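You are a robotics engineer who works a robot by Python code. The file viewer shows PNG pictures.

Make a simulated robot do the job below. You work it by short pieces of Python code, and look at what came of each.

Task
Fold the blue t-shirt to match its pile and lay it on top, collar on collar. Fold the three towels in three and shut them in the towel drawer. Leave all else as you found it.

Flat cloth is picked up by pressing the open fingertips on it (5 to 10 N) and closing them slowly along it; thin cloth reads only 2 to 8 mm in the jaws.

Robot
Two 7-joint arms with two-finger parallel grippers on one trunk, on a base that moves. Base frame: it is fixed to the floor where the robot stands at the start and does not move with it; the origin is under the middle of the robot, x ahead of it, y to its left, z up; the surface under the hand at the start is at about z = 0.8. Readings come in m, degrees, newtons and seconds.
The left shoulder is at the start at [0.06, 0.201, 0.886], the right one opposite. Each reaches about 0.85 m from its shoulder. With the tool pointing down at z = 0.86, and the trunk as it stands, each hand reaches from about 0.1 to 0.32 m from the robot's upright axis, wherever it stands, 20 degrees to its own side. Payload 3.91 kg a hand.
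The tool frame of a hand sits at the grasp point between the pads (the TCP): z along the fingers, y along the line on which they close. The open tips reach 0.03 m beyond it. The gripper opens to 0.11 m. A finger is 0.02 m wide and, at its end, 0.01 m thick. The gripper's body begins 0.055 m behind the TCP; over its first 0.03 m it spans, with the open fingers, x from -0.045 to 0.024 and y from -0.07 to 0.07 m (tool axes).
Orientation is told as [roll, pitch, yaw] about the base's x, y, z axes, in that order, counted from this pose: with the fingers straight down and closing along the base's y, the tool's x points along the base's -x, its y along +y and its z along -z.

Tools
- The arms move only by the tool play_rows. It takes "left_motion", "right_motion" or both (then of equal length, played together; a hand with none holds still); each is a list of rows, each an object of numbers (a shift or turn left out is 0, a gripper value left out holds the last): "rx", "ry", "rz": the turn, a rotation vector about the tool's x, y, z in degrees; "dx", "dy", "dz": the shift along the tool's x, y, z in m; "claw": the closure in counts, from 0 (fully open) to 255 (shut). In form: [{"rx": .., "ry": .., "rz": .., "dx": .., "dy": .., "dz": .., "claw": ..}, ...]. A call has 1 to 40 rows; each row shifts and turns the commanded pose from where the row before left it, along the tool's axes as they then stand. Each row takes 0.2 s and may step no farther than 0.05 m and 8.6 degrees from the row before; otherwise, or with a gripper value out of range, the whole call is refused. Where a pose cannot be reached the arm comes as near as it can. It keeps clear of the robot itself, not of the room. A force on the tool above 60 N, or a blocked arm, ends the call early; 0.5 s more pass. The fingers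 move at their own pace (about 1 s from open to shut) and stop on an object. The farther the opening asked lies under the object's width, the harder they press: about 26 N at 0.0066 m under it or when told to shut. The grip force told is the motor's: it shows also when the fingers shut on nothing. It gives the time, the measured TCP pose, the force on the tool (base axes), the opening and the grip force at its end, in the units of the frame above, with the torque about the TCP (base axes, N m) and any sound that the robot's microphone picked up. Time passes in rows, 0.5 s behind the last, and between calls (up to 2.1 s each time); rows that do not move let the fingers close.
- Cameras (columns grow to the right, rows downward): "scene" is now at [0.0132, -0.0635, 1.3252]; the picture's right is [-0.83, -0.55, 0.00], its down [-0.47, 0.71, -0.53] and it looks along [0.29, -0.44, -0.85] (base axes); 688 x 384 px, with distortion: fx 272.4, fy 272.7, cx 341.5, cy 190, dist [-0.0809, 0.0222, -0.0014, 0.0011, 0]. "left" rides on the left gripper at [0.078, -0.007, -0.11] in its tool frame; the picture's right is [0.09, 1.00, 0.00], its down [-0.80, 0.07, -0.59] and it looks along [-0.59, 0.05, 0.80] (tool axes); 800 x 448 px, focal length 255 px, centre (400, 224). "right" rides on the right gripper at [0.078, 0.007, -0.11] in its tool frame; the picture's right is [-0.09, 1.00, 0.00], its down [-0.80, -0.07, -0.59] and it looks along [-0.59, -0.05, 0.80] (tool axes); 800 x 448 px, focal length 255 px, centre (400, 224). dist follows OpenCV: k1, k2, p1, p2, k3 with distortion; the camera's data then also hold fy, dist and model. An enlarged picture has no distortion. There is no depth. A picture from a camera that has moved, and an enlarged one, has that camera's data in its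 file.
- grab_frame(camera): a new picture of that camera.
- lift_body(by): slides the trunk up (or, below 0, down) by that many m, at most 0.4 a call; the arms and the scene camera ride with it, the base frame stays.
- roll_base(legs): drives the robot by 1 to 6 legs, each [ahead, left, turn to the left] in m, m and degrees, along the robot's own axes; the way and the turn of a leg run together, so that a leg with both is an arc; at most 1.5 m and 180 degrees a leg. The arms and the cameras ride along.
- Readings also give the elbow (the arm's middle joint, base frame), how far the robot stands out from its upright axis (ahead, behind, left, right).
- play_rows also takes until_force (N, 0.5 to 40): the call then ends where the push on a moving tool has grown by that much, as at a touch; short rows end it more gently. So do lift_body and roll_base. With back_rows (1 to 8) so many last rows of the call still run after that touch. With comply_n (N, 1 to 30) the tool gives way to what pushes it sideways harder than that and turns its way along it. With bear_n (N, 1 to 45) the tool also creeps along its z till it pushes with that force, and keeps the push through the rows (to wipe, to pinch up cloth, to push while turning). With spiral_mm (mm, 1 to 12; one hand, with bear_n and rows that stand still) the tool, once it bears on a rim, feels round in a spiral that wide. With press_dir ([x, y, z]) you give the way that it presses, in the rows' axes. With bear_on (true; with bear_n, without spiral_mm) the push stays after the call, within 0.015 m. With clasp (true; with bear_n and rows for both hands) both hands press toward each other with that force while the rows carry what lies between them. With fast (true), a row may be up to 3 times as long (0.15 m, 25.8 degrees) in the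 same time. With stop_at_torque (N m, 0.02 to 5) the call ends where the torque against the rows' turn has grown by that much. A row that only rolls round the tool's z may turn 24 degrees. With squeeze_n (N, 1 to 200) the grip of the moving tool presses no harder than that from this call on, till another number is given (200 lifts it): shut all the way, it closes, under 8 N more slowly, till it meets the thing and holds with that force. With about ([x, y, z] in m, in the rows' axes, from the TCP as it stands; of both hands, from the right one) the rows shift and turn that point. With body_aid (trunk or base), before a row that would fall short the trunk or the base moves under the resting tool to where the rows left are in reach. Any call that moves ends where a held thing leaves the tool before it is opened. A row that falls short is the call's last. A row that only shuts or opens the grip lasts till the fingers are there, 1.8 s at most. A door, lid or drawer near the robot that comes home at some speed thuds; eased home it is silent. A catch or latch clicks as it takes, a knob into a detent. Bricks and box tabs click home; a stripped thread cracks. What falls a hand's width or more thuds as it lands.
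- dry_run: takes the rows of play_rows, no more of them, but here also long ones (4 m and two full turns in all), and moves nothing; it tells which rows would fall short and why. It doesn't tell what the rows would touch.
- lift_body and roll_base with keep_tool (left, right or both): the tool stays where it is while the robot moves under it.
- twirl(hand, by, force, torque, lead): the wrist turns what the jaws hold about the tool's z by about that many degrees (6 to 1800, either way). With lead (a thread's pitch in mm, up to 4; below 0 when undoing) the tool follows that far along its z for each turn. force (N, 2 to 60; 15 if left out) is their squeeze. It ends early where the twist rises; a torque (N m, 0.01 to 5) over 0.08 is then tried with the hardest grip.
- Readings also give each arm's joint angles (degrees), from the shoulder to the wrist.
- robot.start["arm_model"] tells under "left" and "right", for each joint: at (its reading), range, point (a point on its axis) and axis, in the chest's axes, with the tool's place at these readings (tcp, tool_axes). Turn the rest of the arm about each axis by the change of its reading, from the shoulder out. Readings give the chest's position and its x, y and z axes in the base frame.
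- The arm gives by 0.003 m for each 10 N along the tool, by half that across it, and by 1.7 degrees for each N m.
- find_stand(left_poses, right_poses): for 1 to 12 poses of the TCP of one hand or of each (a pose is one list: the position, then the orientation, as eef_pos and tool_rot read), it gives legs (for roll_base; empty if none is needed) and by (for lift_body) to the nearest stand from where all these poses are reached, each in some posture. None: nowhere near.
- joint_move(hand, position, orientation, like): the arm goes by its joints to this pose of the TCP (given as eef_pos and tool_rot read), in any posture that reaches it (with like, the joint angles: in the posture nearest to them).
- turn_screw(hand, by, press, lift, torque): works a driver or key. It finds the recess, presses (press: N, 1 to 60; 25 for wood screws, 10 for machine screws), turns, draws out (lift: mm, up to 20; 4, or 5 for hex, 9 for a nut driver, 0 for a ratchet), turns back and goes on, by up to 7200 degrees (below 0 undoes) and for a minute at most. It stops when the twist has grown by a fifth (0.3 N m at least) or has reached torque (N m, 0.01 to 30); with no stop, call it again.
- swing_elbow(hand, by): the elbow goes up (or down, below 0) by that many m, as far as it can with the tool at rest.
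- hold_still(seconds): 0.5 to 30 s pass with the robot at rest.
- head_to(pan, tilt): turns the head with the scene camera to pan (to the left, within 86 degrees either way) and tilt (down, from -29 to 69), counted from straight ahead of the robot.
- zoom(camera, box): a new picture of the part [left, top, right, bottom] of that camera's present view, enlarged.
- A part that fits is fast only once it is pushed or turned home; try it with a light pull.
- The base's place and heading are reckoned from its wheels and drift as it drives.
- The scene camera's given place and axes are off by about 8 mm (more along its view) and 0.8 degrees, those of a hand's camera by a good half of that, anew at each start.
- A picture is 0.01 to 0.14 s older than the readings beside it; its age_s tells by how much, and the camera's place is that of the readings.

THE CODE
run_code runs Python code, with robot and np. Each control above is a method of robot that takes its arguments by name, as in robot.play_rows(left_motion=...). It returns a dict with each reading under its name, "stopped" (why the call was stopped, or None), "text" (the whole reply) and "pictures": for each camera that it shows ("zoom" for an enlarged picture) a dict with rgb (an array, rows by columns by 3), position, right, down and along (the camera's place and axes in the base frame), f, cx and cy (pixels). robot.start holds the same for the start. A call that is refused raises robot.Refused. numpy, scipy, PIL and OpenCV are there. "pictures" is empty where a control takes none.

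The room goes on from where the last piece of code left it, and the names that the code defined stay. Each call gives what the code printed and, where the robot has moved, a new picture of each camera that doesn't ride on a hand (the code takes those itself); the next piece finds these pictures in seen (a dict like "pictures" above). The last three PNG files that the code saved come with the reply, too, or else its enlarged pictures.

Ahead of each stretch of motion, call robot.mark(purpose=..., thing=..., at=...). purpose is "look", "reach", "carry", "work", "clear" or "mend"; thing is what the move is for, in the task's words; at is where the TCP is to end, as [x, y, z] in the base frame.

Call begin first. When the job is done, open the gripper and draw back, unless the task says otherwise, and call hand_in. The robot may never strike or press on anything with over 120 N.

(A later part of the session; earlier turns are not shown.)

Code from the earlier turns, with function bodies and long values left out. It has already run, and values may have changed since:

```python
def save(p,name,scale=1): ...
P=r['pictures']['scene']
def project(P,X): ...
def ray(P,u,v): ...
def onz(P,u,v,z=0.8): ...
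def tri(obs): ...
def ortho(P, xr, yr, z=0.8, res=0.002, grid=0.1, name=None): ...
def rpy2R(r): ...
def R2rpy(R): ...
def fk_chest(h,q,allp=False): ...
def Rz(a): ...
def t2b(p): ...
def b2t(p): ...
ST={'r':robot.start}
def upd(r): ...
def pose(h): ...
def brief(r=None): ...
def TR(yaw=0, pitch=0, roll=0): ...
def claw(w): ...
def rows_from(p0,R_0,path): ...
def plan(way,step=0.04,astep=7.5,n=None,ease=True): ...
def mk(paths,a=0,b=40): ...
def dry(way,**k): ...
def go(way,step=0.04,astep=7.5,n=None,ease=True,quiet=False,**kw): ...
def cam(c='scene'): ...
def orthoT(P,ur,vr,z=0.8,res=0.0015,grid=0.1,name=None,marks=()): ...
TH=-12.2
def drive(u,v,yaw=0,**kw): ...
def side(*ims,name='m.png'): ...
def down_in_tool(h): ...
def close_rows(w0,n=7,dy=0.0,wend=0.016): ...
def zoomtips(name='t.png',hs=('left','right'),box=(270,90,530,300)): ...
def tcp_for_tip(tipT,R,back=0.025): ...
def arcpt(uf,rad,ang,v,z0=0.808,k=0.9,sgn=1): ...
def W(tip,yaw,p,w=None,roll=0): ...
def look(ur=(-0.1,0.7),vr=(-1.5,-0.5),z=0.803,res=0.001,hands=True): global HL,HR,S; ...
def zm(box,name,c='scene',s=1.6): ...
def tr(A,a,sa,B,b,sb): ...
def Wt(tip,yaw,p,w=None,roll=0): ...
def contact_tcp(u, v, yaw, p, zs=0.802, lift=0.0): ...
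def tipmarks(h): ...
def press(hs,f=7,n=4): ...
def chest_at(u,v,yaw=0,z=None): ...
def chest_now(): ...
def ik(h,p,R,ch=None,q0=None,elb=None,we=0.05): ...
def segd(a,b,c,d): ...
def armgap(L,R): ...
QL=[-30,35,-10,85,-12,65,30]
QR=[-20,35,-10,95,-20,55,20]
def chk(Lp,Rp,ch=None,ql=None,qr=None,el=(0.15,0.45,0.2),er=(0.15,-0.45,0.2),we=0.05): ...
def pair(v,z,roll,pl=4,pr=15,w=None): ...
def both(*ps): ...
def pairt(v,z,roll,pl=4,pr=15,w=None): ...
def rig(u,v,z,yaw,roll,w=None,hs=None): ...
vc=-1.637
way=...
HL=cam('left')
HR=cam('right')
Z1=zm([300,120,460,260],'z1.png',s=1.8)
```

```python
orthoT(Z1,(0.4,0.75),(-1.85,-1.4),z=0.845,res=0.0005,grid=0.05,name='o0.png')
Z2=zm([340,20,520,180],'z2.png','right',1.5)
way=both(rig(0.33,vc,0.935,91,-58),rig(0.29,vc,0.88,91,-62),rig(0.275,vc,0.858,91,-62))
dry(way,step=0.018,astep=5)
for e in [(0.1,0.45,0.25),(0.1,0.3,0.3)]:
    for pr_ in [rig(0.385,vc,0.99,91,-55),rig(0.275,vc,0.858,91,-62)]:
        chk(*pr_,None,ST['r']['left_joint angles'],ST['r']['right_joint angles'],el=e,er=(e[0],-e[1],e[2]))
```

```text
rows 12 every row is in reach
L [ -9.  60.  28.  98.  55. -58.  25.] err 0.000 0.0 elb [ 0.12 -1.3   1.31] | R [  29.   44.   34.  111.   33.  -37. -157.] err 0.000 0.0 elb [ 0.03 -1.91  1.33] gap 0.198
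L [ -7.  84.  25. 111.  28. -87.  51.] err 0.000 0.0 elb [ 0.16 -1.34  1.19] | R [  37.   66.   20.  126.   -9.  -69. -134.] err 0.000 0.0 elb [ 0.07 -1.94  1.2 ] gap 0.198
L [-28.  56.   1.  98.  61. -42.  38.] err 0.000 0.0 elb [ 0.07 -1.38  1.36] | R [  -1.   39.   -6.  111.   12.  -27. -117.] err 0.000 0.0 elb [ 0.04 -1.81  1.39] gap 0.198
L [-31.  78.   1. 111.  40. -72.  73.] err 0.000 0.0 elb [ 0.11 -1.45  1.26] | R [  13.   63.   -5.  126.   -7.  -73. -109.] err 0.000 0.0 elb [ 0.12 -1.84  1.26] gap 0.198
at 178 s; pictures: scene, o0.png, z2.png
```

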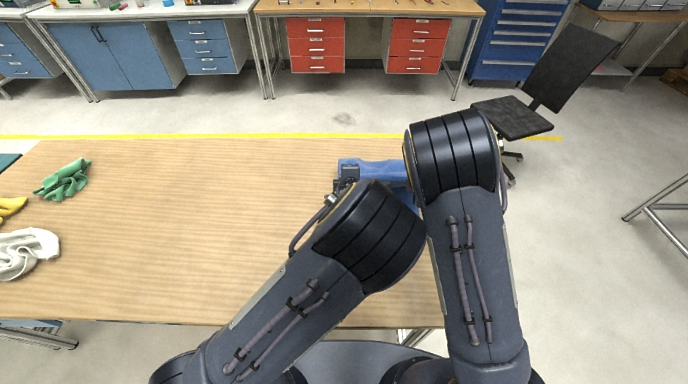

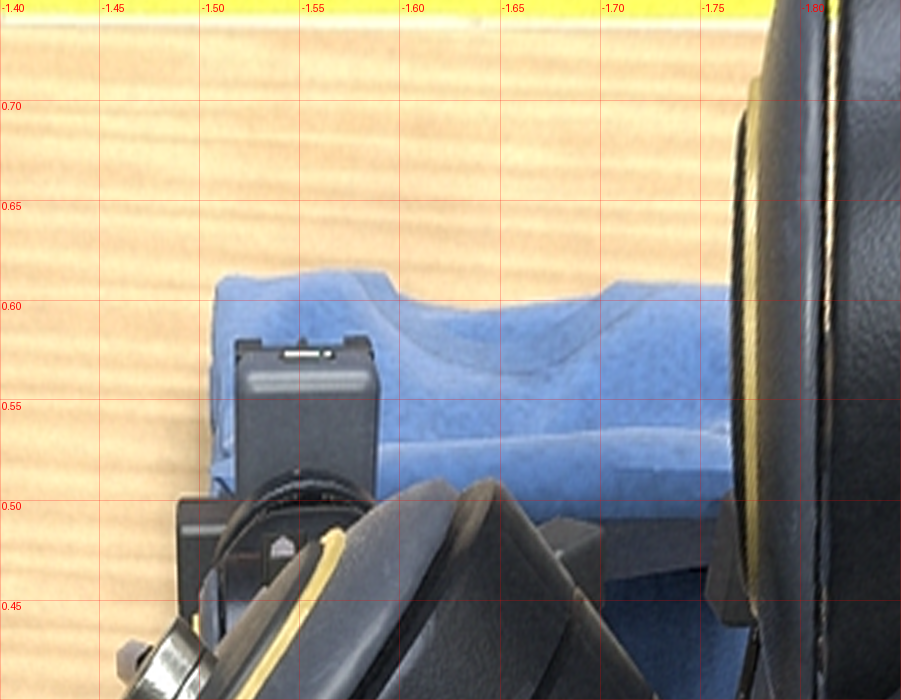

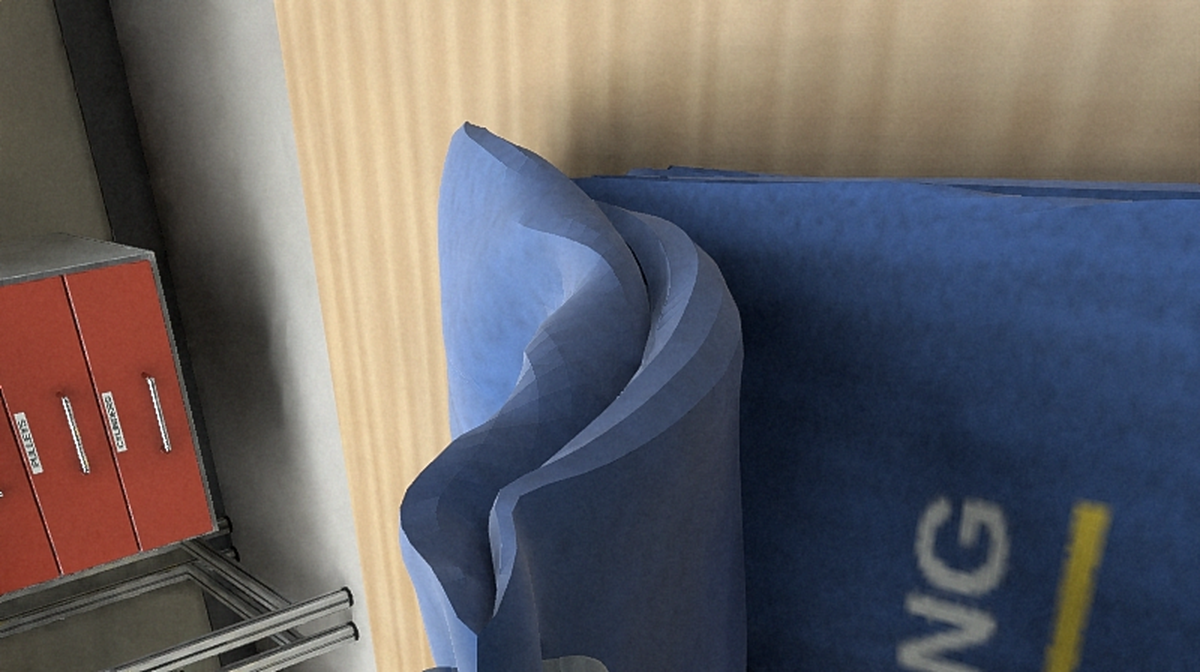

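```python
r=upd(robot.swing_elbow(hand='left',by=0.04)); brief()
r=upd(robot.swing_elbow(hand='right',by=0.03)); brief()
way=both(rig(0.34,vc+0.002,0.985,91,-55),rig(0.305,vc+0.003,0.935,91,-58),rig(0.283,vc+0.003,0.89,91,-62))
dry(way,step=0.015,astep=5)
go(way,step=0.015,astep=5)
HL=cam('left'); HR=cam('right'); side(HL,HR,name='h.png'); S=cam()
Z1=zm([300,130,460,270],'z1.png',s=1.8); orthoT(Z1,(0.15,0.7),(-1.9,-1.4),z=0.85,res=0.0007,grid=0.05,name='o0.png')
```

```text
t 178.6 stopped None base [-0.1516, -1.4065, -12.1] chest z 1.1412
  left T [ 0.3583 -1.5382  1.0069] rot [-54.8, -0.1, 78.9] F [0.1, -0.3, -1.2] w 0.0071 g 17.5 q [-51.4, 60.9, -30.2, 98.2, 63.0, -22.9, 57.0] elb [ 0.01 -1.48  1.38]
  right T [ 0.3621 -1.7362  1.0065] rot [-54.8, 0.0, 78.8] F [0.1, 0.2, -0.6] w 0.0077 g 19.5 q [-36.3, 54.2, -53.8, 111.5, -27.0, -32.1, -50.8] elb [ 0.05 -1.64  1.38]
t 179.6 stopped None base [-0.1516, -1.4065, -12.1] chest z 1.1412
  left T [ 0.3579 -1.5393  1.0068] rot [-54.8, -0.1, 78.9] F [-0.1, -0.3, -1.3] w 0.0071 g 17.9 q [-51.4, 61.0, -30.2, 98.2, 62.7, -22.8, 57.2] elb [ 0.01 -1.48  1.38]
  right T [ 0.3618 -1.7371  1.0065] rot [-54.9, 0.0, 78.7] F [-0.1, 0.2, -0.8] w 0.0077 g 19.2 q [-27.5, 46.9, -40.4, 111.6, -15.6, -28.0, -71.3] elb [ 0.04 -1.69  1.4 ]
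rows 13 every row is in reach
t 183.5 stopped None base [-0.1516, -1.4065, -12.1] chest z 1.1413
  left T [ 0.256  -1.5352  0.9032] rot [-62.1, 0.1, 78.6] F [-0.4, -0.2, -0.7] w 0.0071 g 17.5 q [-49.7, 74.9, -17.7, 113.1, 45.0, -55.7, 86.8] elb [ 0.04 -1.52  1.31]
  right T [ 0.259  -1.7338  0.9037] rot [-62.1, -0.2, 78.9] F [-0.2, 0.1, -0.2] w 0.0077 g 19.0 q [-21.2, 67.9, -37.2, 127.8, -3.7, -71.2, -74.5] elb [ 0.12 -1.66  1.3 ]
  >> left joints allow a turn about the tool's z of: [60.0, -180.0] | right joints allow a turn about the tool's z of: [360.0, -20.0]
at 184 s; pictures: scene, h.png, z1.png, o0.png
```

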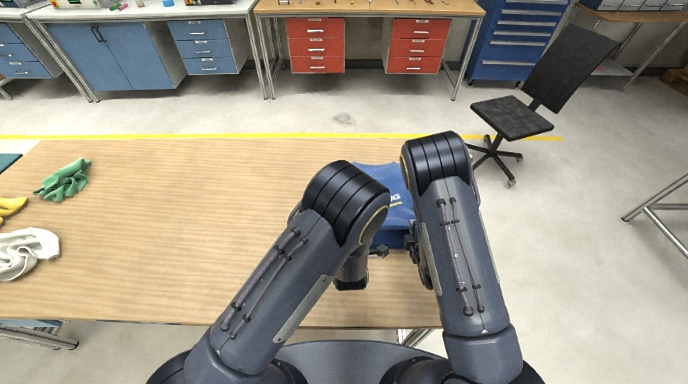

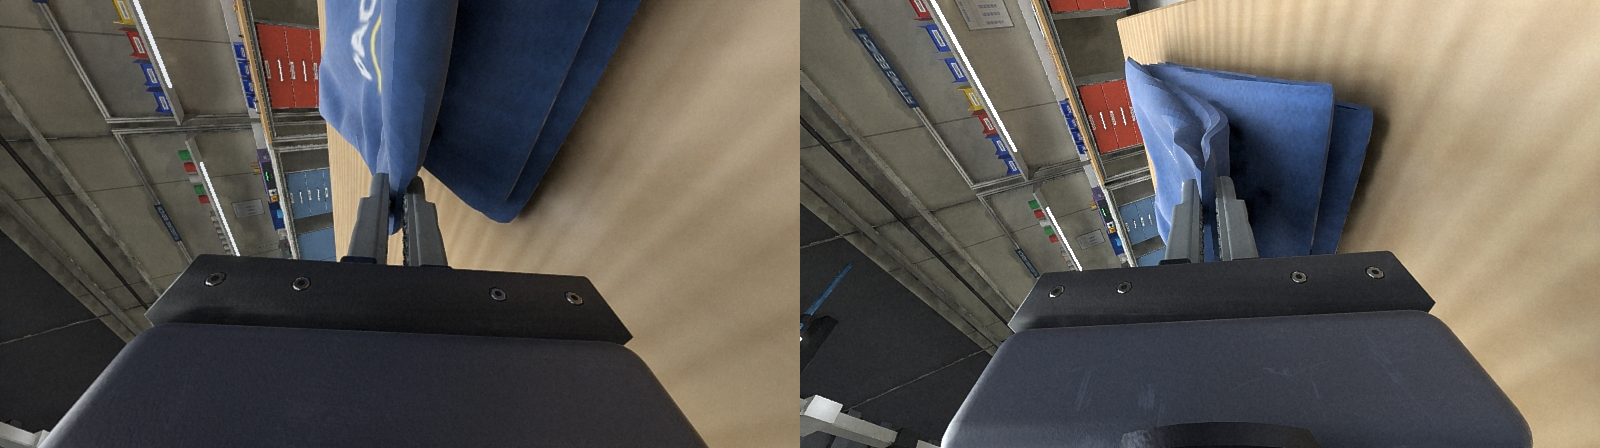

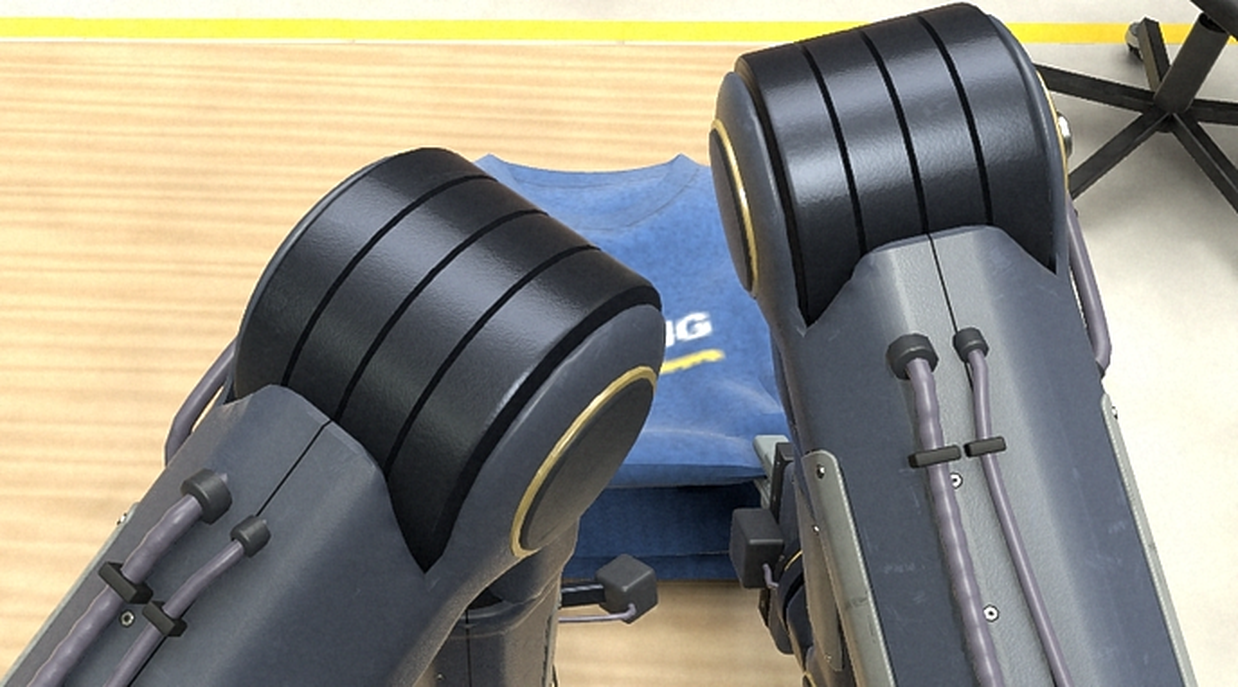

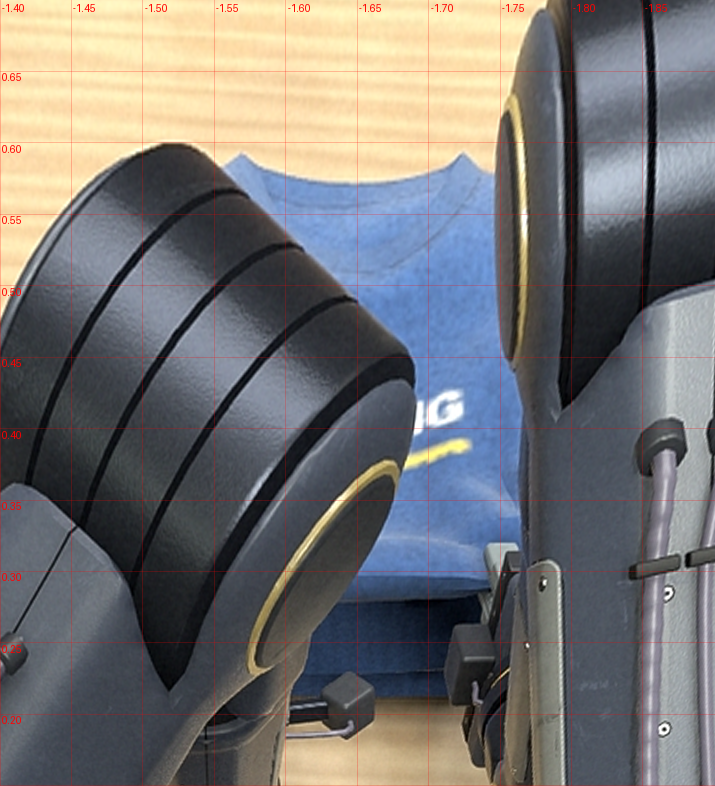

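```python
v2=vc+0.002
way=both(rig(0.272,v2,0.868,91,-64),rig(0.266,v2,0.856,91,-65))
go(way,step=0.012,quiet=True)
robot.mark(purpose='clear',thing='the blue t-shirt',at=t2b([0.17,-1.75,0.97]).round(3).tolist())
way=both(rig(0.265,v2,0.858,91,-65,0.03))
go(way,n=4,quiet=True)
way=both(rig(0.235,v2,0.857,91,-62,0.03),rig(0.205,v2,0.862,91,-55,0.03),rig(0.185,v2,0.90,91,-40,0.03))
dry(way,step=0.015,astep=5)
go(way,step=0.015,astep=5)
HL=cam('left'); HR=cam('right'); side(HL,HR,name='h.png'); S=cam()
```

```text
rows 9 every row is in reach
t 189.4 stopped None base [-0.1516, -1.4064, -12.1] chest z 1.1406
  left T [ 0.1634 -1.5364  0.9234] rot [-39.7, 0.2, 78.5] F [-0.4, 0.2, -0.9] w 0.0303 g 0.1 q [-54.1, 58.7, -12.9, 124.1, 61.7, -34.7, 70.9] elb [-0.   -1.48  1.39]
  right T [ 0.1681 -1.7347  0.923 ] rot [-39.6, 0.1, 78.9] F [-0.2, -0.2, -0.1] w 0.0308 g 0.0 q [-29.6, 50.5, -42.8, 141.0, -14.2, -44.3, -73.6] elb [ 0.05 -1.67  1.39]
  >> left joints allow a turn about the tool's z of: [290.0, -170.0] | right joints allow a turn about the tool's z of: [360.0, -50.0]
at 189 s; pictures: scene, h.png
```

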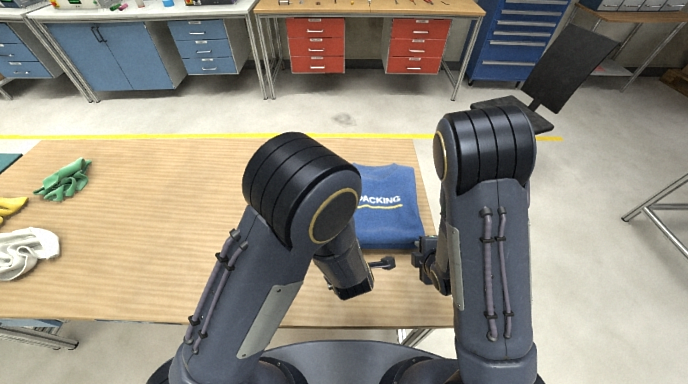

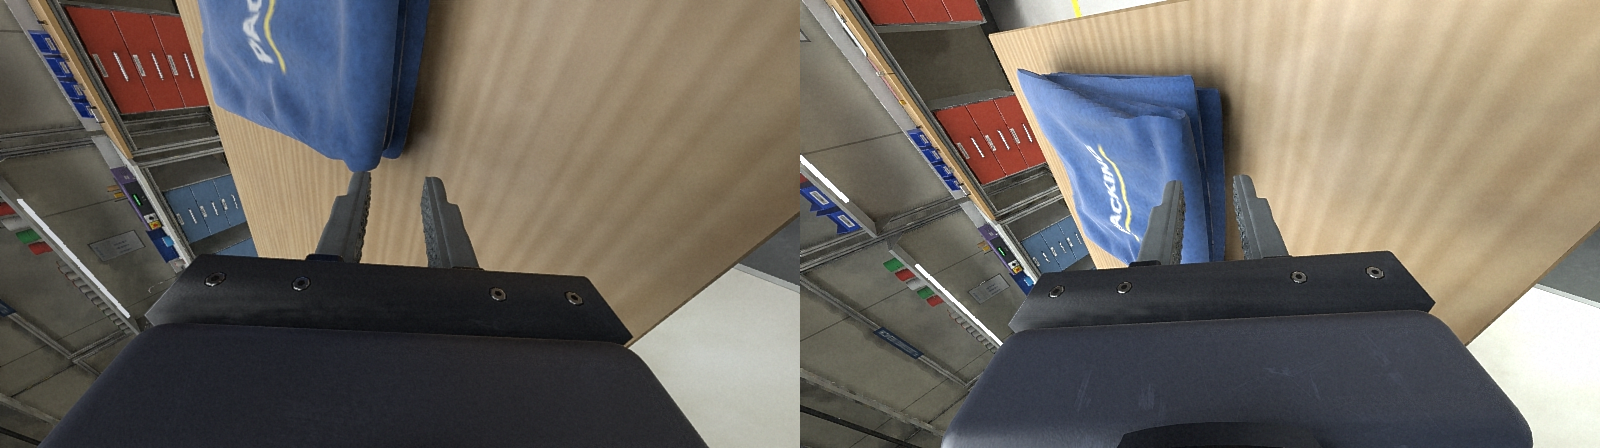

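```python
def jm(h,P,elb=None,q0=None,quiet=False,we=0.05):
    s=1 if h=='left' else -1
    q,e1,e2,pts=ik(h,P[0],P[1],None,q0 or (QL if h=='left' else QR),elb or (0.12,0.40*s,0.25),we)
    print('like',q.round(0),'err %.3f %.1f'%(e1,e2),'elb',b2t(pts[1]).round(2))
    r=upd(robot.joint_move(hand=h,position=np.asarray(P[0]).tolist(),orientation=R2rpy(P[1]).tolist(),like=q.tolist()))
    if not quiet: brief(r)
    return r
robot.mark(purpose='clear',thing='the blue t-shirt',at=t2b([0.15,-1.26,1.05]).round(3).tolist())
jm('left',Wt([0.16,-1.26,1.02],0,0),quiet=True)
jm('right',Wt([0.14,-1.84,1.02],0,0))
S=cam(); Z1=zm([300,130,460,270],'z1.png',s=1.8); orthoT(Z1,(0.15,0.7),(-1.9,-1.4),z=0.85,res=0.0007,grid=0.05,name='o0.png')
HL=cam('left'); HR=cam('right'); side(HL,HR,name='h.png')
```

```text
like [ 44.  23.  51. 113. -44.  62.  29.] err 0.000 0.0 elb [-0.08 -1.13  1.4 ]
like [ 61.  19.  57. 114. -42.  60.  17.] err 0.000 0.0 elb [-0.12 -1.92  1.41]
t 197.7 stopped None base [-0.1516, -1.4065, -12.1] chest z 1.1411
  left T [ 0.1604 -1.2611  1.0504] rot [0.2, 0.0, -12.1] F [-0.5, -0.1, 0.3] w 0.0303 g 0.0 q [41.6, 21.8, 47.6, 113.4, -42.3, 60.9, 28.3] elb [-0.08 -1.13  1.41]
  right T [ 0.1404 -1.84    1.0501] rot [0.1, -0.1, -12.1] F [0.1, 0.0, 0.0] w 0.0308 g 0.1 q [58.7, 17.6, 53.7, 114.4, -40.5, 59.4, 15.9] elb [-0.12 -1.91  1.41]
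at 198 s; pictures: scene, z1.png, o0.png, h.png
```

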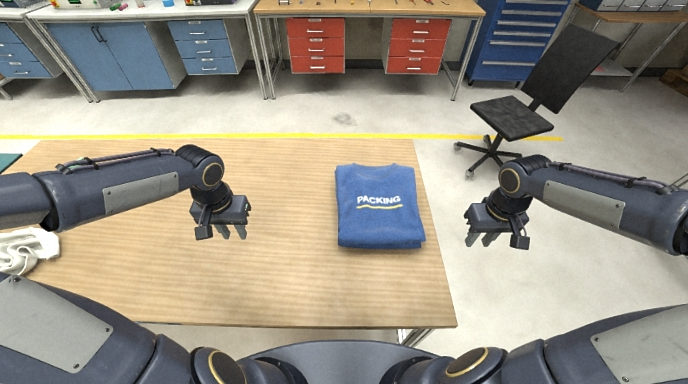

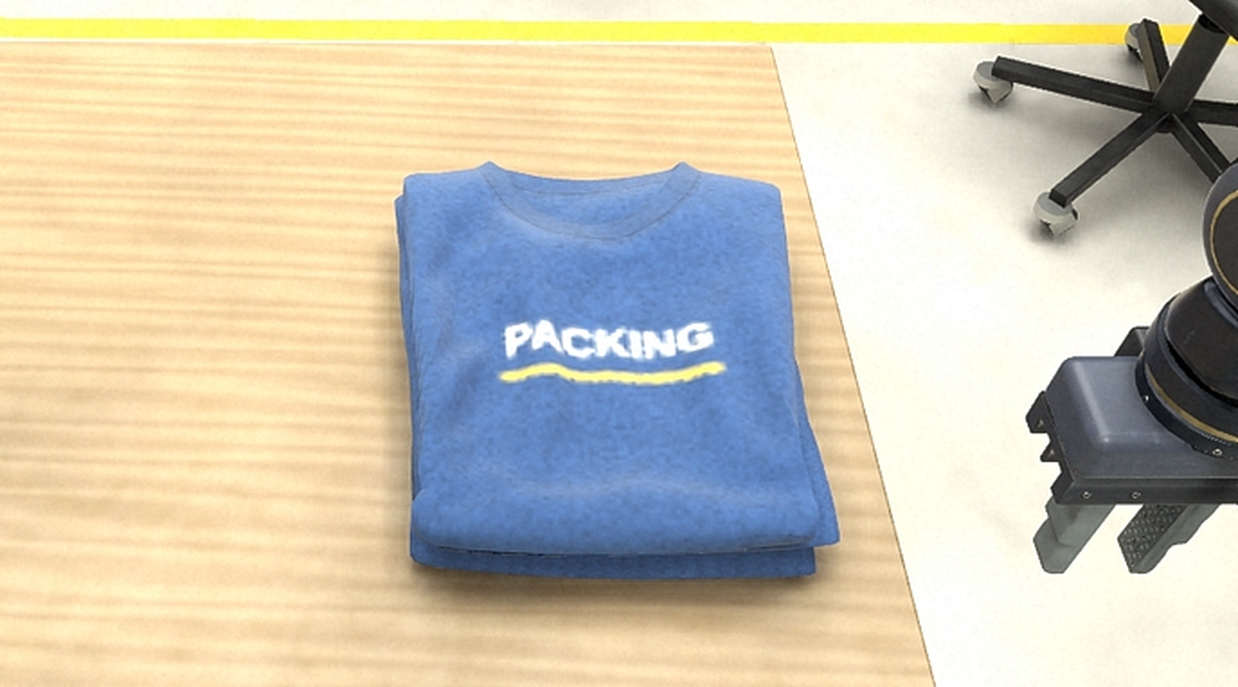

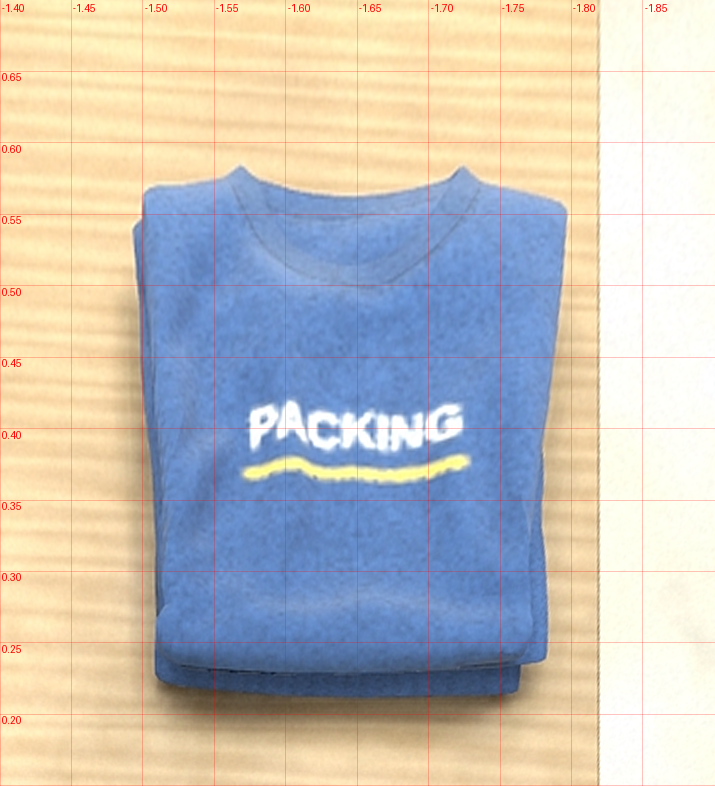

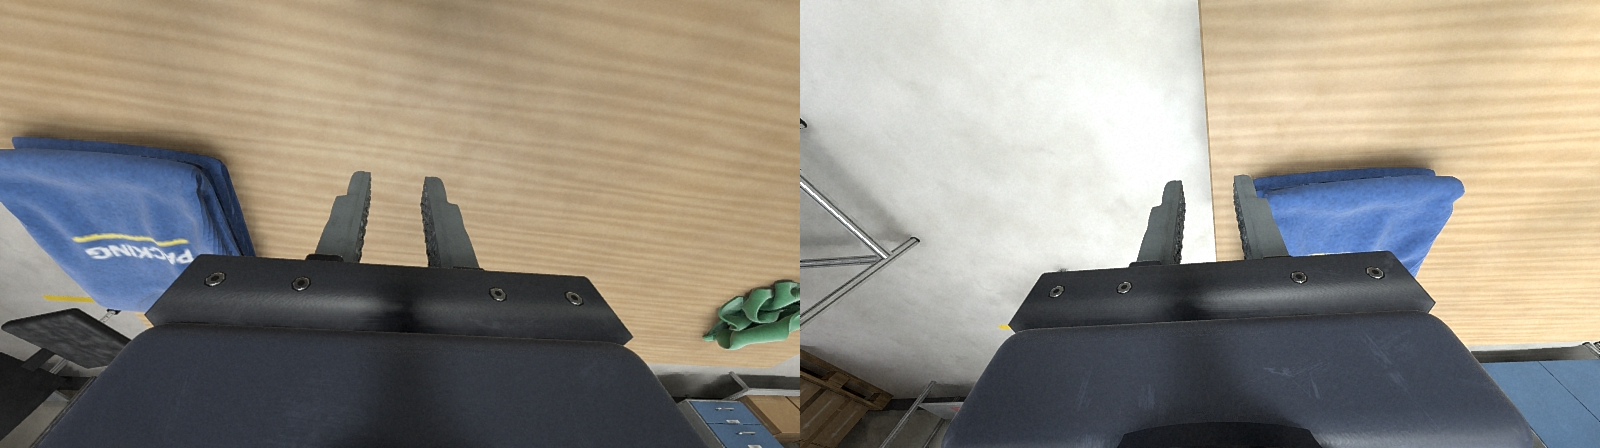

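```python
robot.mark(purpose='reach',thing='the towel drawer',at=t2b([-0.02,-0.30,0.70]).round(3).tolist())
drive(-0.30,-0.86)
r=upd(robot.head_to(pan=38,tilt=52))
S=cam(); save(S,'s.png',2); HL=cam('left'); save(HL,'h.png',1.5)
orthoT(S,(-0.2,0.85),(-1.0,0.15),z=0.8,res=0.0012,name='o0.png')
```

```text
t 201.5 stopped None base [-0.0713, -0.7286, -12.1] chest z 1.1411
  left T [ 0.0938 -0.5823  1.0503] rot [0.2, 0.0, -12.1] F [-0.5, -0.4, -0.5] w 0.0303 g 0.0 q [41.7, 21.7, 47.6, 113.5, -42.3, 60.8, 28.3] elb [-0.15 -0.45  1.41]
  right T [ 0.0734 -1.1612  1.0497] rot [0.1, -0.1, -12.1] F [-0.2, 0.2, 0.3] w 0.0308 g 0.1 q [58.8, 17.6, 53.6, 114.5, -40.5, 59.3, 16.0] elb [-0.19 -1.24  1.41]
base in T [-0.303 -0.843  0.   ]
at 203 s; pictures: scene, s.png, h.png, o0.png
```

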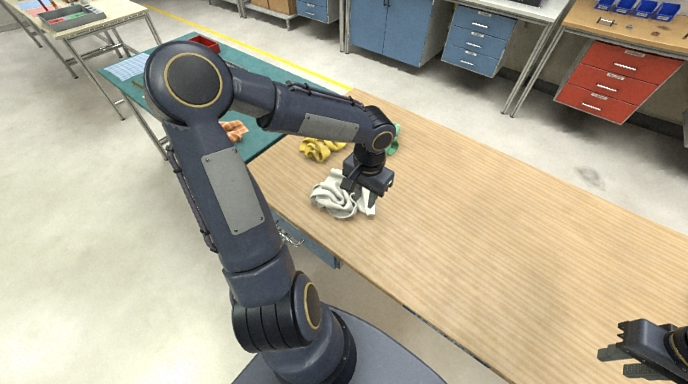

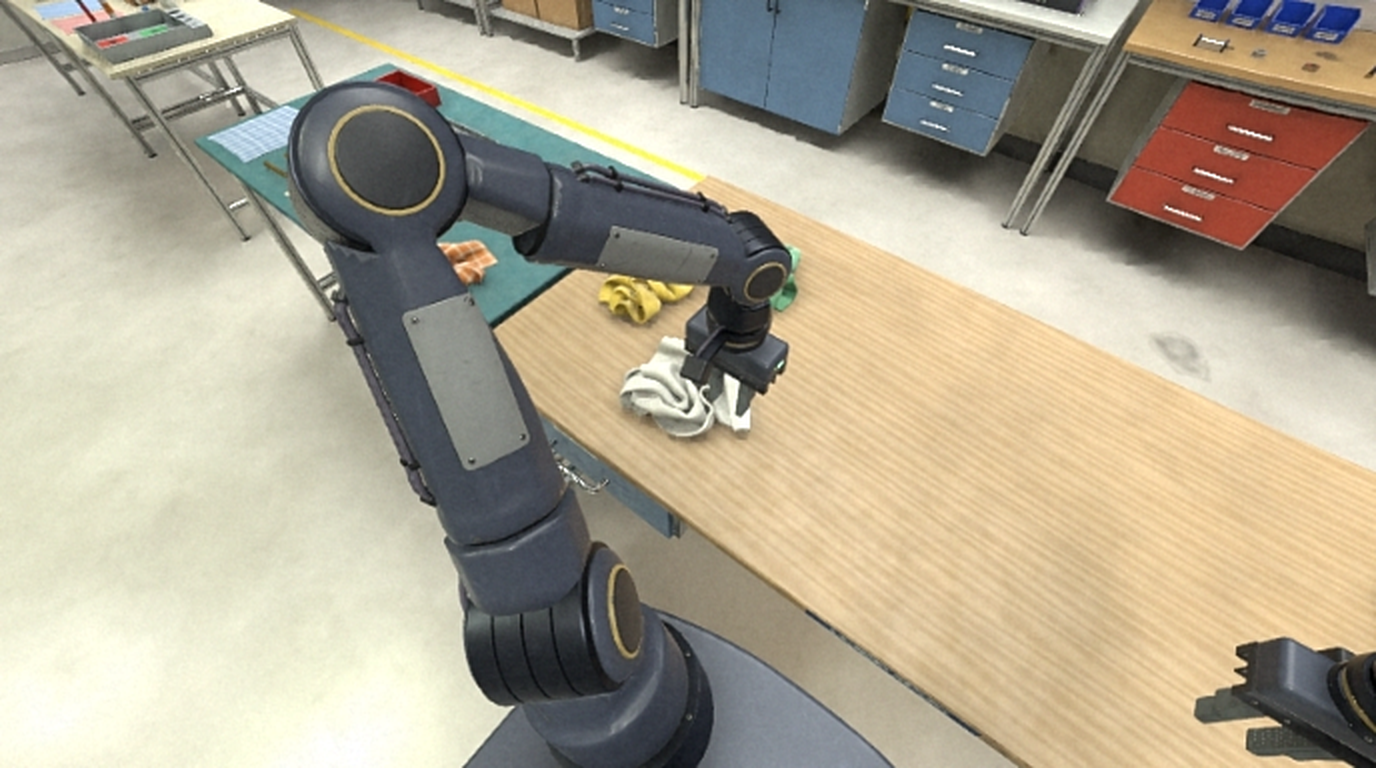

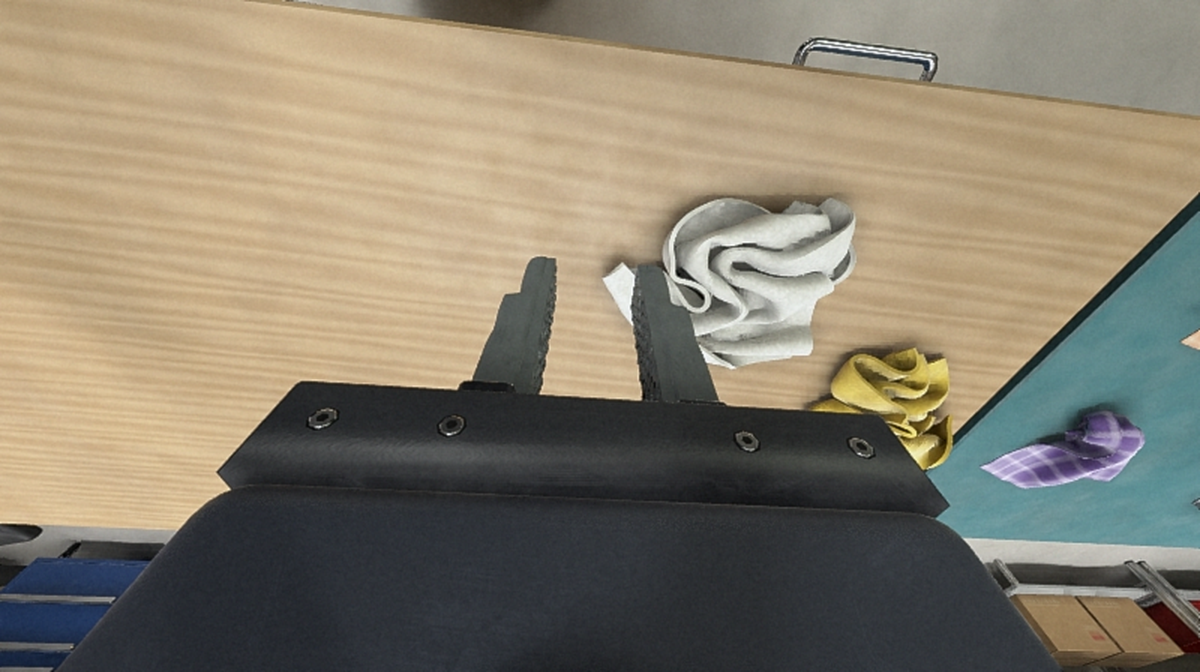

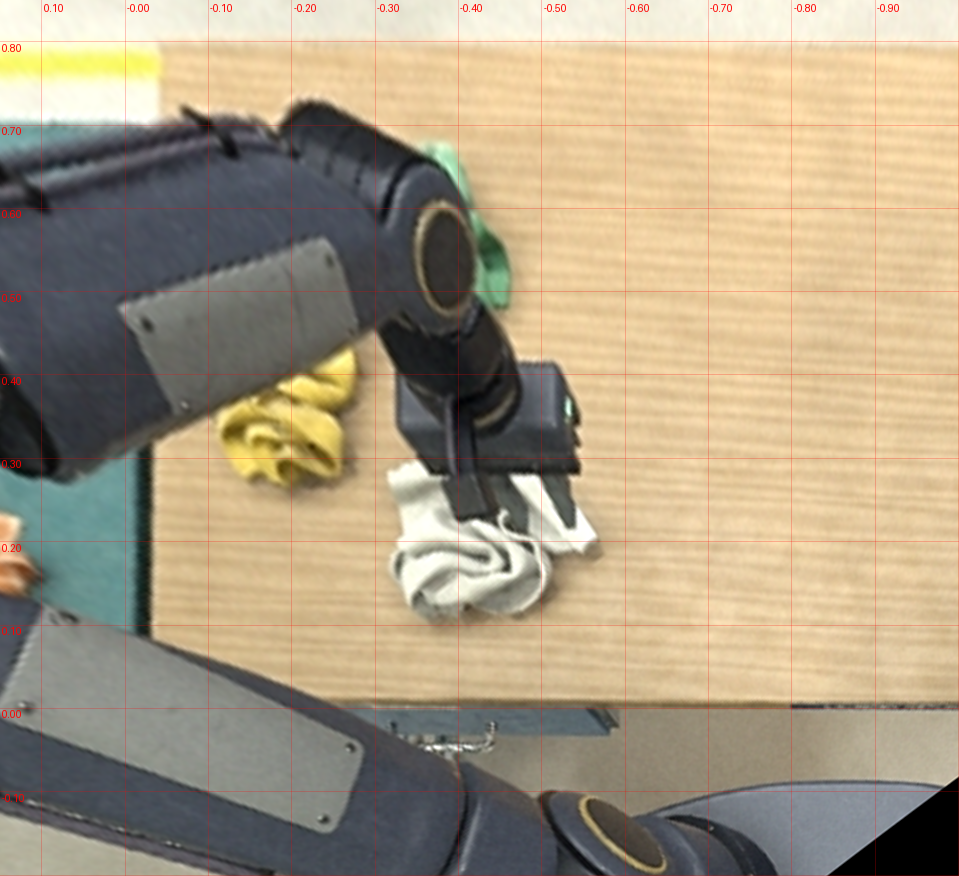

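```python
Z1=zm([262,205,362,285],'z1.png',s=1.6); Z2=zm([500,0,660,90],'z2.png','left',1.4)
```

```text
at 203 s; pictures: z1.png, z2.png
```

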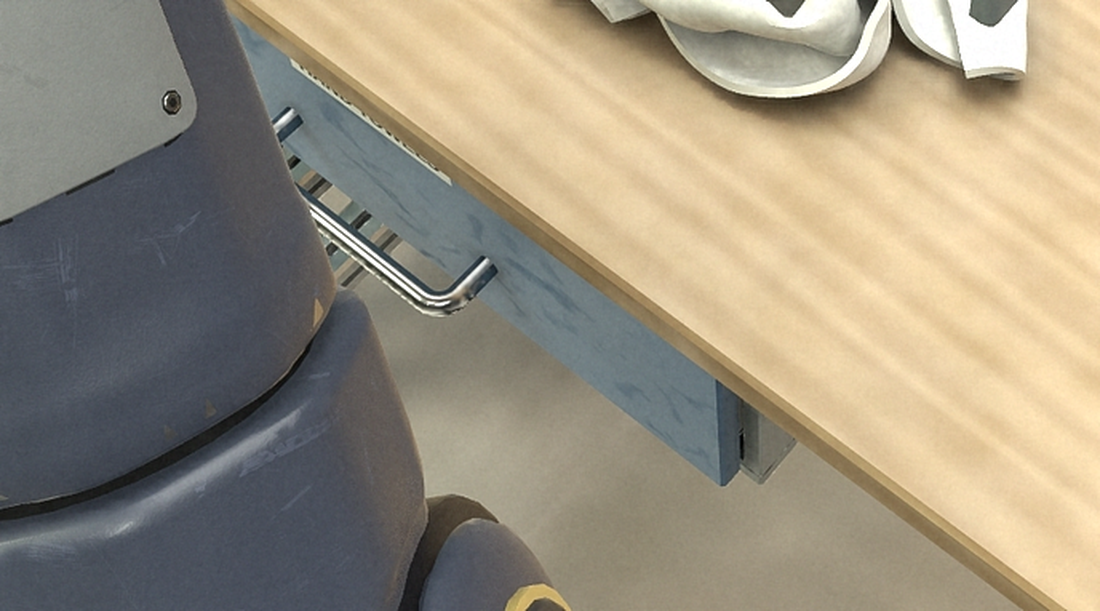

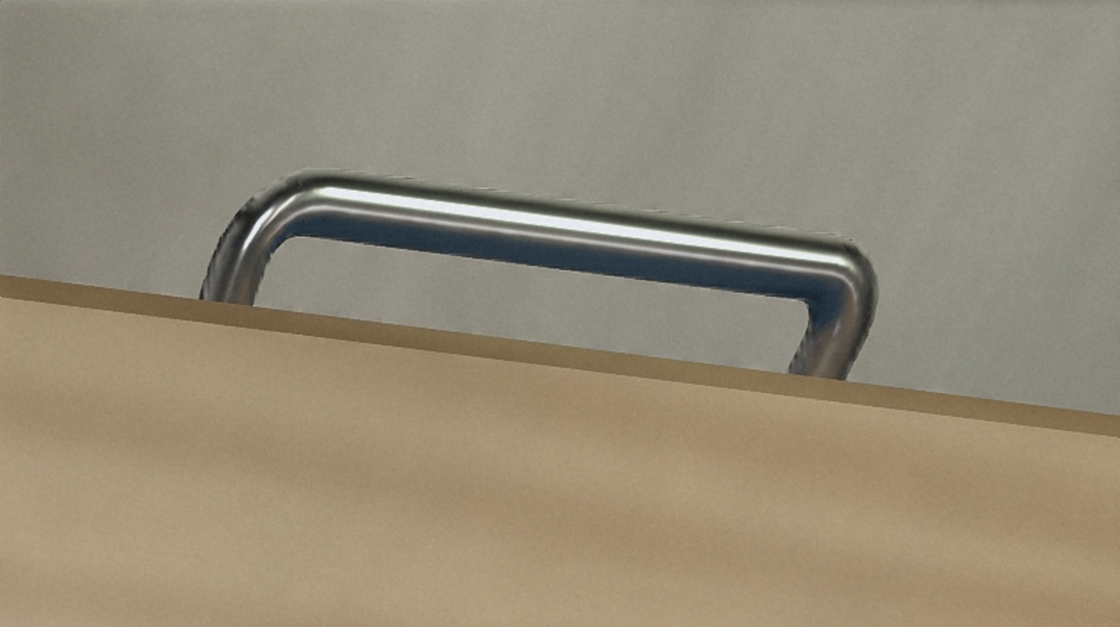

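```python
tr(Z1,(440,305),1.6,Z2,(272,205),1.4)
def onu(P,px,py,u):
    o=b2t(P['position']); d=Rz(TH).T@ray(P,px,py); return o+d*(u-o[0])/d[0]
for z in (0.68,0.70,0.72): print(z,[b2t(onz(Z2,p[0]/1.4,p[1]/1.4,z)).round(3) for p in[(265,200),(850,272)]],b2t(onz(Z1,440/1.6,307/1.6,z)).round(3))
for u in (0.005,0.015,0.025): print(u,[onu(Z1,p[0]/1.6,p[1]/1.6,u).round(3) for p in[(490,265),(295,115),(725,487)]])
print(b2t(onz(Z1,700/1.6,345/1.6,0.8)),b2t(onz(Z2,560/1.4,365/1.4,0.8)),b2t(onz(Z2,560/1.4,342/1.4,0.795)))
# from the start pictures
for u in (0.005,0.015,0.025): print(u,[onu(P,p[0]/2,p[1]/2,u).round(3) for p in[(505,455),(588,389),(420,540),(662,353)]])
```

```text
[-0.0103 -0.3805  0.6765] [0.0024 0.0024]
0.68 [array([-0.011, -0.381,  0.68 ]), array([-0.01 , -0.248,  0.68 ])] [-0.012 -0.385  0.68 ]
0.7 [array([-0.01, -0.39,  0.7 ]), array([-0.009, -0.262,  0.7  ])] [-0.018 -0.394  0.7  ]
0.72 [array([-0.009, -0.398,  0.72 ]), array([-0.008, -0.276,  0.72 ])] [-0.023 -0.403  0.72 ]
0.005 [array([ 0.005, -0.41 ,  0.726]), array([ 0.005, -0.279,  0.729]), array([ 0.005, -0.55 ,  0.673])]
0.015 [array([ 0.015, -0.395,  0.694]), array([ 0.015, -0.26 ,  0.697]), array([ 0.015, -0.541,  0.639])]
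0.025 [array([ 0.025, -0.381,  0.662]), array([ 0.025, -0.241,  0.665]), array([ 0.025, -0.532,  0.605])]
[ 0.00884829 -0.53673405  0.8       ] [ 0.01275294 -0.37410377  0.8       ] [ 0.00959043 -0.37278038  0.795     ]
0.005 [array([ 0.005, -0.209,  0.681]), array([ 0.005, -0.348,  0.685]), array([ 0.005, -0.062,  0.642]), array([ 0.005, -0.485,  0.634])]
0.015 [array([ 0.015, -0.209,  0.663]), array([ 0.015, -0.353,  0.667]), array([ 0.015, -0.059,  0.623]), array([ 0.015, -0.494,  0.615])]
0.025 [array([ 0.025, -0.21 ,  0.645]), array([ 0.025, -0.358,  0.65 ]), array([ 0.025, -0.056,  0.604]), array([ 0.025, -0.502,  0.596])]
at 203 s; pictures: none, as the robot has not moved
```

```python
def handleR(yaw,dip,camside):
    # tool z: toward the drawer, yawed and dipped; y normal to bar and z
    z=Rz(TH)@np.array([np.cos(np.radians(dip))*np.cos(np.radians(yaw)),np.cos(np.radians(dip))*np.sin(np.radians(yaw)),-np.sin(np.radians(dip))])
    bar=Rz(TH)@np.array([0,1.,0]); y=np.cross(z,bar); y/=np.linalg.norm(y); y*=camside
    return np.column_stack([np.cross(y,z),y,z])
for cs in (1,-1):
  for yaw,dip in[(0,25),(30,25),(35,35)]:
    R=handleR(yaw,dip,cs); print('cs',cs,'yaw',yaw,'dip',dip,'x in T',(Rz(TH).T@R[:,0]).round(2))
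    for zc in (1.14,):
        q=ST['r']['left_joint angles']
        for du in (0,-0.18,-0.35):
            p=t2b([-0.011+du,-0.33,0.678])-R[:,2]*0.016
            best=None
            q,e1,e2,pts=ik('left',p,R,chest_at(-0.303,-0.843,0,zc),q,None)
            print('   ',zc,du,q.round(0),'%.3f %.1f'%(e1,e2),b2t(pts[1]).round(2),b2t(pts[2]).round(2))
```

```text
cs 1 yaw 0 dip 25 x in T [0. 1. 0.]
    1.14 0 [ 107.   85.   29.   84. -111.  -40.  -91.] 0.000 0.0 [-0.34 -0.33  1.05] [-0.21 -0.33  0.77]
    1.14 -0.18 [ 121.   83.   16.   78. -124.  -61.  -85.] 0.000 0.0 [-0.41 -0.35  1.08] [-0.39 -0.33  0.77]
    1.14 -0.35 [ 129.   88.    4.   55. -129.  -85.  -79.] 0.000 0.0 [-0.46 -0.39  1.06] [-0.56 -0.33  0.77]
cs 1 yaw 30 dip 25 x in T [-0.4   0.89  0.21]
    1.14 0 [ 129.  117.   69.   92. -164.    5.  -74.] 0.030 9.1 [-0.43 -0.47  0.91] [-0.17 -0.38  0.78]
    1.14 -0.18 [ 129.   87.   21.   95.  -91.  -55. -123.] 0.000 0.0 [-0.46 -0.39  1.07] [-0.36 -0.43  0.77]
    1.14 -0.35 [ 129.   86.   -4.   76.  -96.  -82. -103.] 0.000 0.0 [-0.46 -0.39  1.07] [-0.53 -0.43  0.77]
cs 1 yaw 35 dip 35 x in T [-0.36  0.88  0.31]
    1.14 0 [ 129.  117.   71.  101. -164.   26.  -78.] 0.019 7.9 [-0.43 -0.48  0.91] [-0.15 -0.4   0.82]
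    1.14 -0.18 [ 129.   80.   44.  100. -164.    5.  -46.] 0.044 25.1 [-0.45 -0.38  1.1 ] [-0.28 -0.34  0.85]
    1.14 -0.35 [ 129.   80.   -2.   86.  -91.  -70. -115.] 0.000 0.0 [-0.45 -0.38  1.11] [-0.51 -0.43  0.8 ]
cs -1 yaw 0 dip 25 x in T [-0. -1.  0.]
    1.14 0 [ 99.  82.  18.  84. -99. -49.  86.] 0.000 0.0 [-0.29 -0.31  1.07] [-0.21 -0.33  0.77]
    1.14 -0.18 [ 113.   81.    5.   78. -113.  -68.   91.] 0.000 0.0 [-0.38 -0.33  1.08] [-0.39 -0.33  0.77]
    1.14 -0.35 [ 126.   88.   -3.   55. -123.  -88.   99.] 0.000 0.0 [-0.44 -0.38  1.05] [-0.56 -0.33  0.77]
cs -1 yaw 30 dip 25 x in T [ 0.4  -0.89 -0.21]
    1.14 0 [115.  96.  38.  98. -63. -44.  30.] 0.000 0.0 [-0.38 -0.37  1.  ] [-0.18 -0.43  0.77]
    1.14 -0.18 [128.  86.  19.  95. -90. -57.  57.] 0.000 0.0 [-0.45 -0.38  1.07] [-0.36 -0.43  0.77]
    1.14 -0.35 [129.  86.  -4.  75. -96. -82.  77.] 0.000 0.0 [-0.46 -0.39  1.07] [-0.53 -0.43  0.77]
cs -1 yaw 35 dip 35 x in T [ 0.36 -0.88 -0.31]
    1.14 0 [102.  86.  29. 103. -38. -52.  20.] 0.000 0.0 [-0.32 -0.32  1.05] [-0.16 -0.43  0.8 ]
    1.14 -0.18 [120.  80.  13. 103. -70. -56.  43.] 0.000 0.0 [-0.41 -0.35  1.1 ] [-0.34 -0.43  0.8 ]
    1.14 -0.35 [129.  80.  -2.  86. -91. -70.  65.] 0.000 0.0 [-0.45 -0.38  1.11] [-0.51 -0.43  0.8 ]
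at 203 s; pictures: none, as the robot has not moved
```

```python
RH=handleR(0,30,-1); bar=t2b([-0.011,-0.325,0.678])
pre=bar-RH[:,2]*0.085; gr=bar-RH[:,2]*0.014
way={'left':[(t2b([-0.04,-0.42,0.97]),TR(45,0,-25),0.045),(t2b([-0.10,-0.335,0.80]),TR(85,0,-52),0.045),(pre,RH,0.045)]}
dry({'left':way['left']+[(gr,RH,None),(gr+Rz(TH)@np.array([-0.36,0,0]),RH,None)]})
robot.mark(purpose='reach',thing='the towel drawer (handle)',at=gr.round(3).tolist())
go(way)
HL=cam('left'); S=cam(); save(HL,'h.png',1.5)
```

```text
rows 33 every row is in reach
t 207.5 stopped None base [-0.0713, -0.7288, -12.1] chest z 1.1395
  left T [-0.0846 -0.324   0.7205] rot [-60.0, 0.0, 77.6] F [-0.1, 0.2, -0.5] w 0.0452 g 0.1 q [128.1, 87.0, 48.7, 93.0, 25.3, 24.9, -61.8] elb [-0.45 -0.38  1.06]
  right T [ 0.0727 -1.1604  1.0502] rot [0.0, -0.1, -12.1] F [0.3, 0.4, 0.3] w 0.0308 g 0.1 q [58.8, 17.4, 53.8, 114.3, -40.2, 59.5, 15.8] elb [-0.19 -1.23  1.41]
  >> left joints allow a turn about the tool's z of: [110.0, -260.0]
at 208 s; pictures: scene, h.png
```

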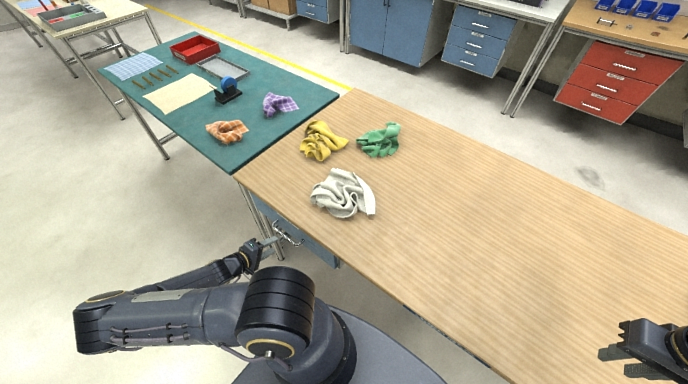

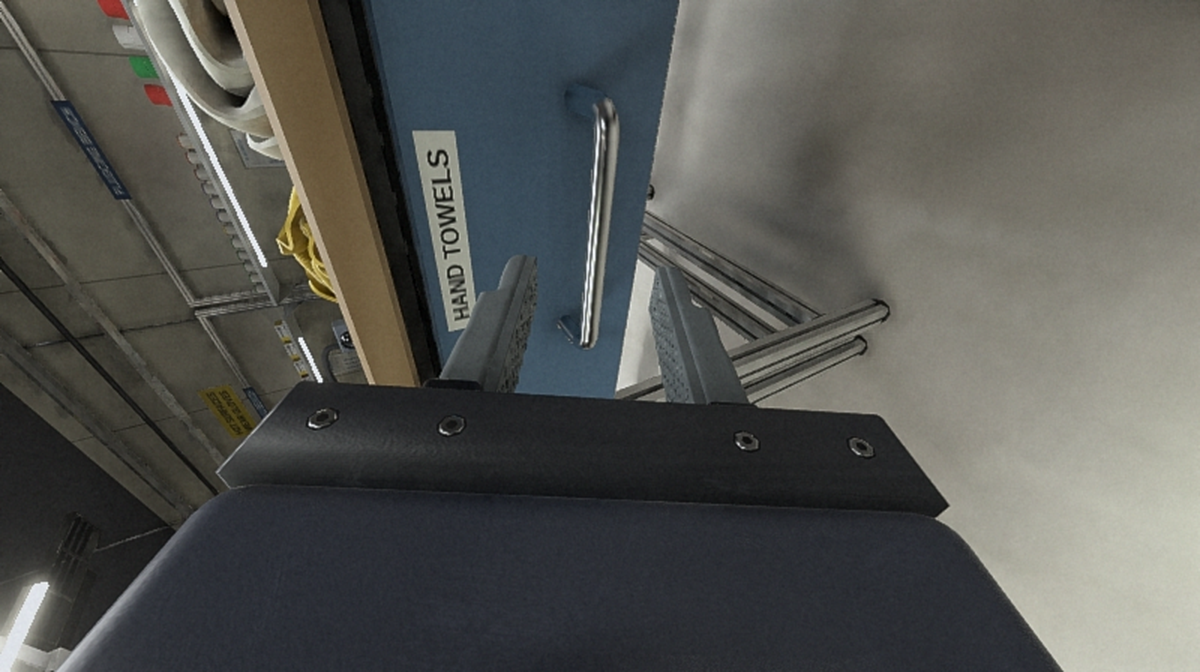

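```python
a=tr(HL,(607,103),1.5,Z2,(272,205),1.4); b=tr(HL,(588,344),1.5,Z2,(845,272),1.4)
TW0=robot.zoom(camera='scene',box=[285,110,425,225])['pictures']['zoom']; save(TW0,'z0.png',2)
m=(a+b)/2; print(m)
if abs(m[0]+0.011)<0.008 and abs(m[2]-0.678)<0.012:
    bar=t2b([m[0],-0.322,m[2]]); gr=bar-RH[:,2]*0.014
    go({'left':[(gr,RH,0.04)]},step=0.015,until_force=8)
    r=upd(robot.play_rows(left_motion=[{'claw':255}]*2)); brief()
HL=cam('left'); save(HL,'h.png',1.2)
```

```text
[-0.0104 -0.3828  0.682 ] [0.0024 0.0024]
[-0.0096 -0.2499  0.6803] [0.0009 0.0009]
[-0.00998848 -0.31634887  0.68115502]
t 210.7 stopped None base [-0.0713, -0.7288, -12.1] chest z 1.1395
  left T [-0.0211 -0.3216  0.6877] rot [-60.0, 0.2, 78.1] F [0.0, 0.5, -0.9] w 0.0403 g 0.0 q [119.4, 93.8, 51.1, 86.5, 26.2, 19.6, -62.0] elb [-0.41 -0.37  1.02]
  right T [ 0.0729 -1.1603  1.0502] rot [0.0, -0.1, -12.1] F [0.3, 0.1, 0.4] w 0.0308 g 0.1 q [58.8, 17.4, 53.8, 114.3, -40.2, 59.5, 15.8] elb [-0.19 -1.23  1.41]
  >> left joints allow a turn about the tool's z of: [170.0, -260.0]
t 211.9 stopped None base [-0.0713, -0.7288, -12.1] chest z 1.1394
  left T [-0.0238 -0.3219  0.6844] rot [-59.4, 0.1, 78.1] F [-3.7, 0.0, -4.1] w 0.0117 g 25.6 q [119.5, 93.9, 50.8, 86.5, 26.1, 19.3, -62.1] elb [-0.41 -0.37  1.02]
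  right T [ 0.073  -1.1599  1.0505] rot [0.0, -0.1, -12.1] F [0.1, 0.0, 0.3] w 0.0308 g 0.0 q [58.8, 17.4, 53.8, 114.3, -40.2, 59.5, 15.8] elb [-0.19 -1.23  1.41]
  >> left joints allow a turn about the tool's z of: [170.0, -260.0]
at 212 s; pictures: scene, z0.png, h.png
```

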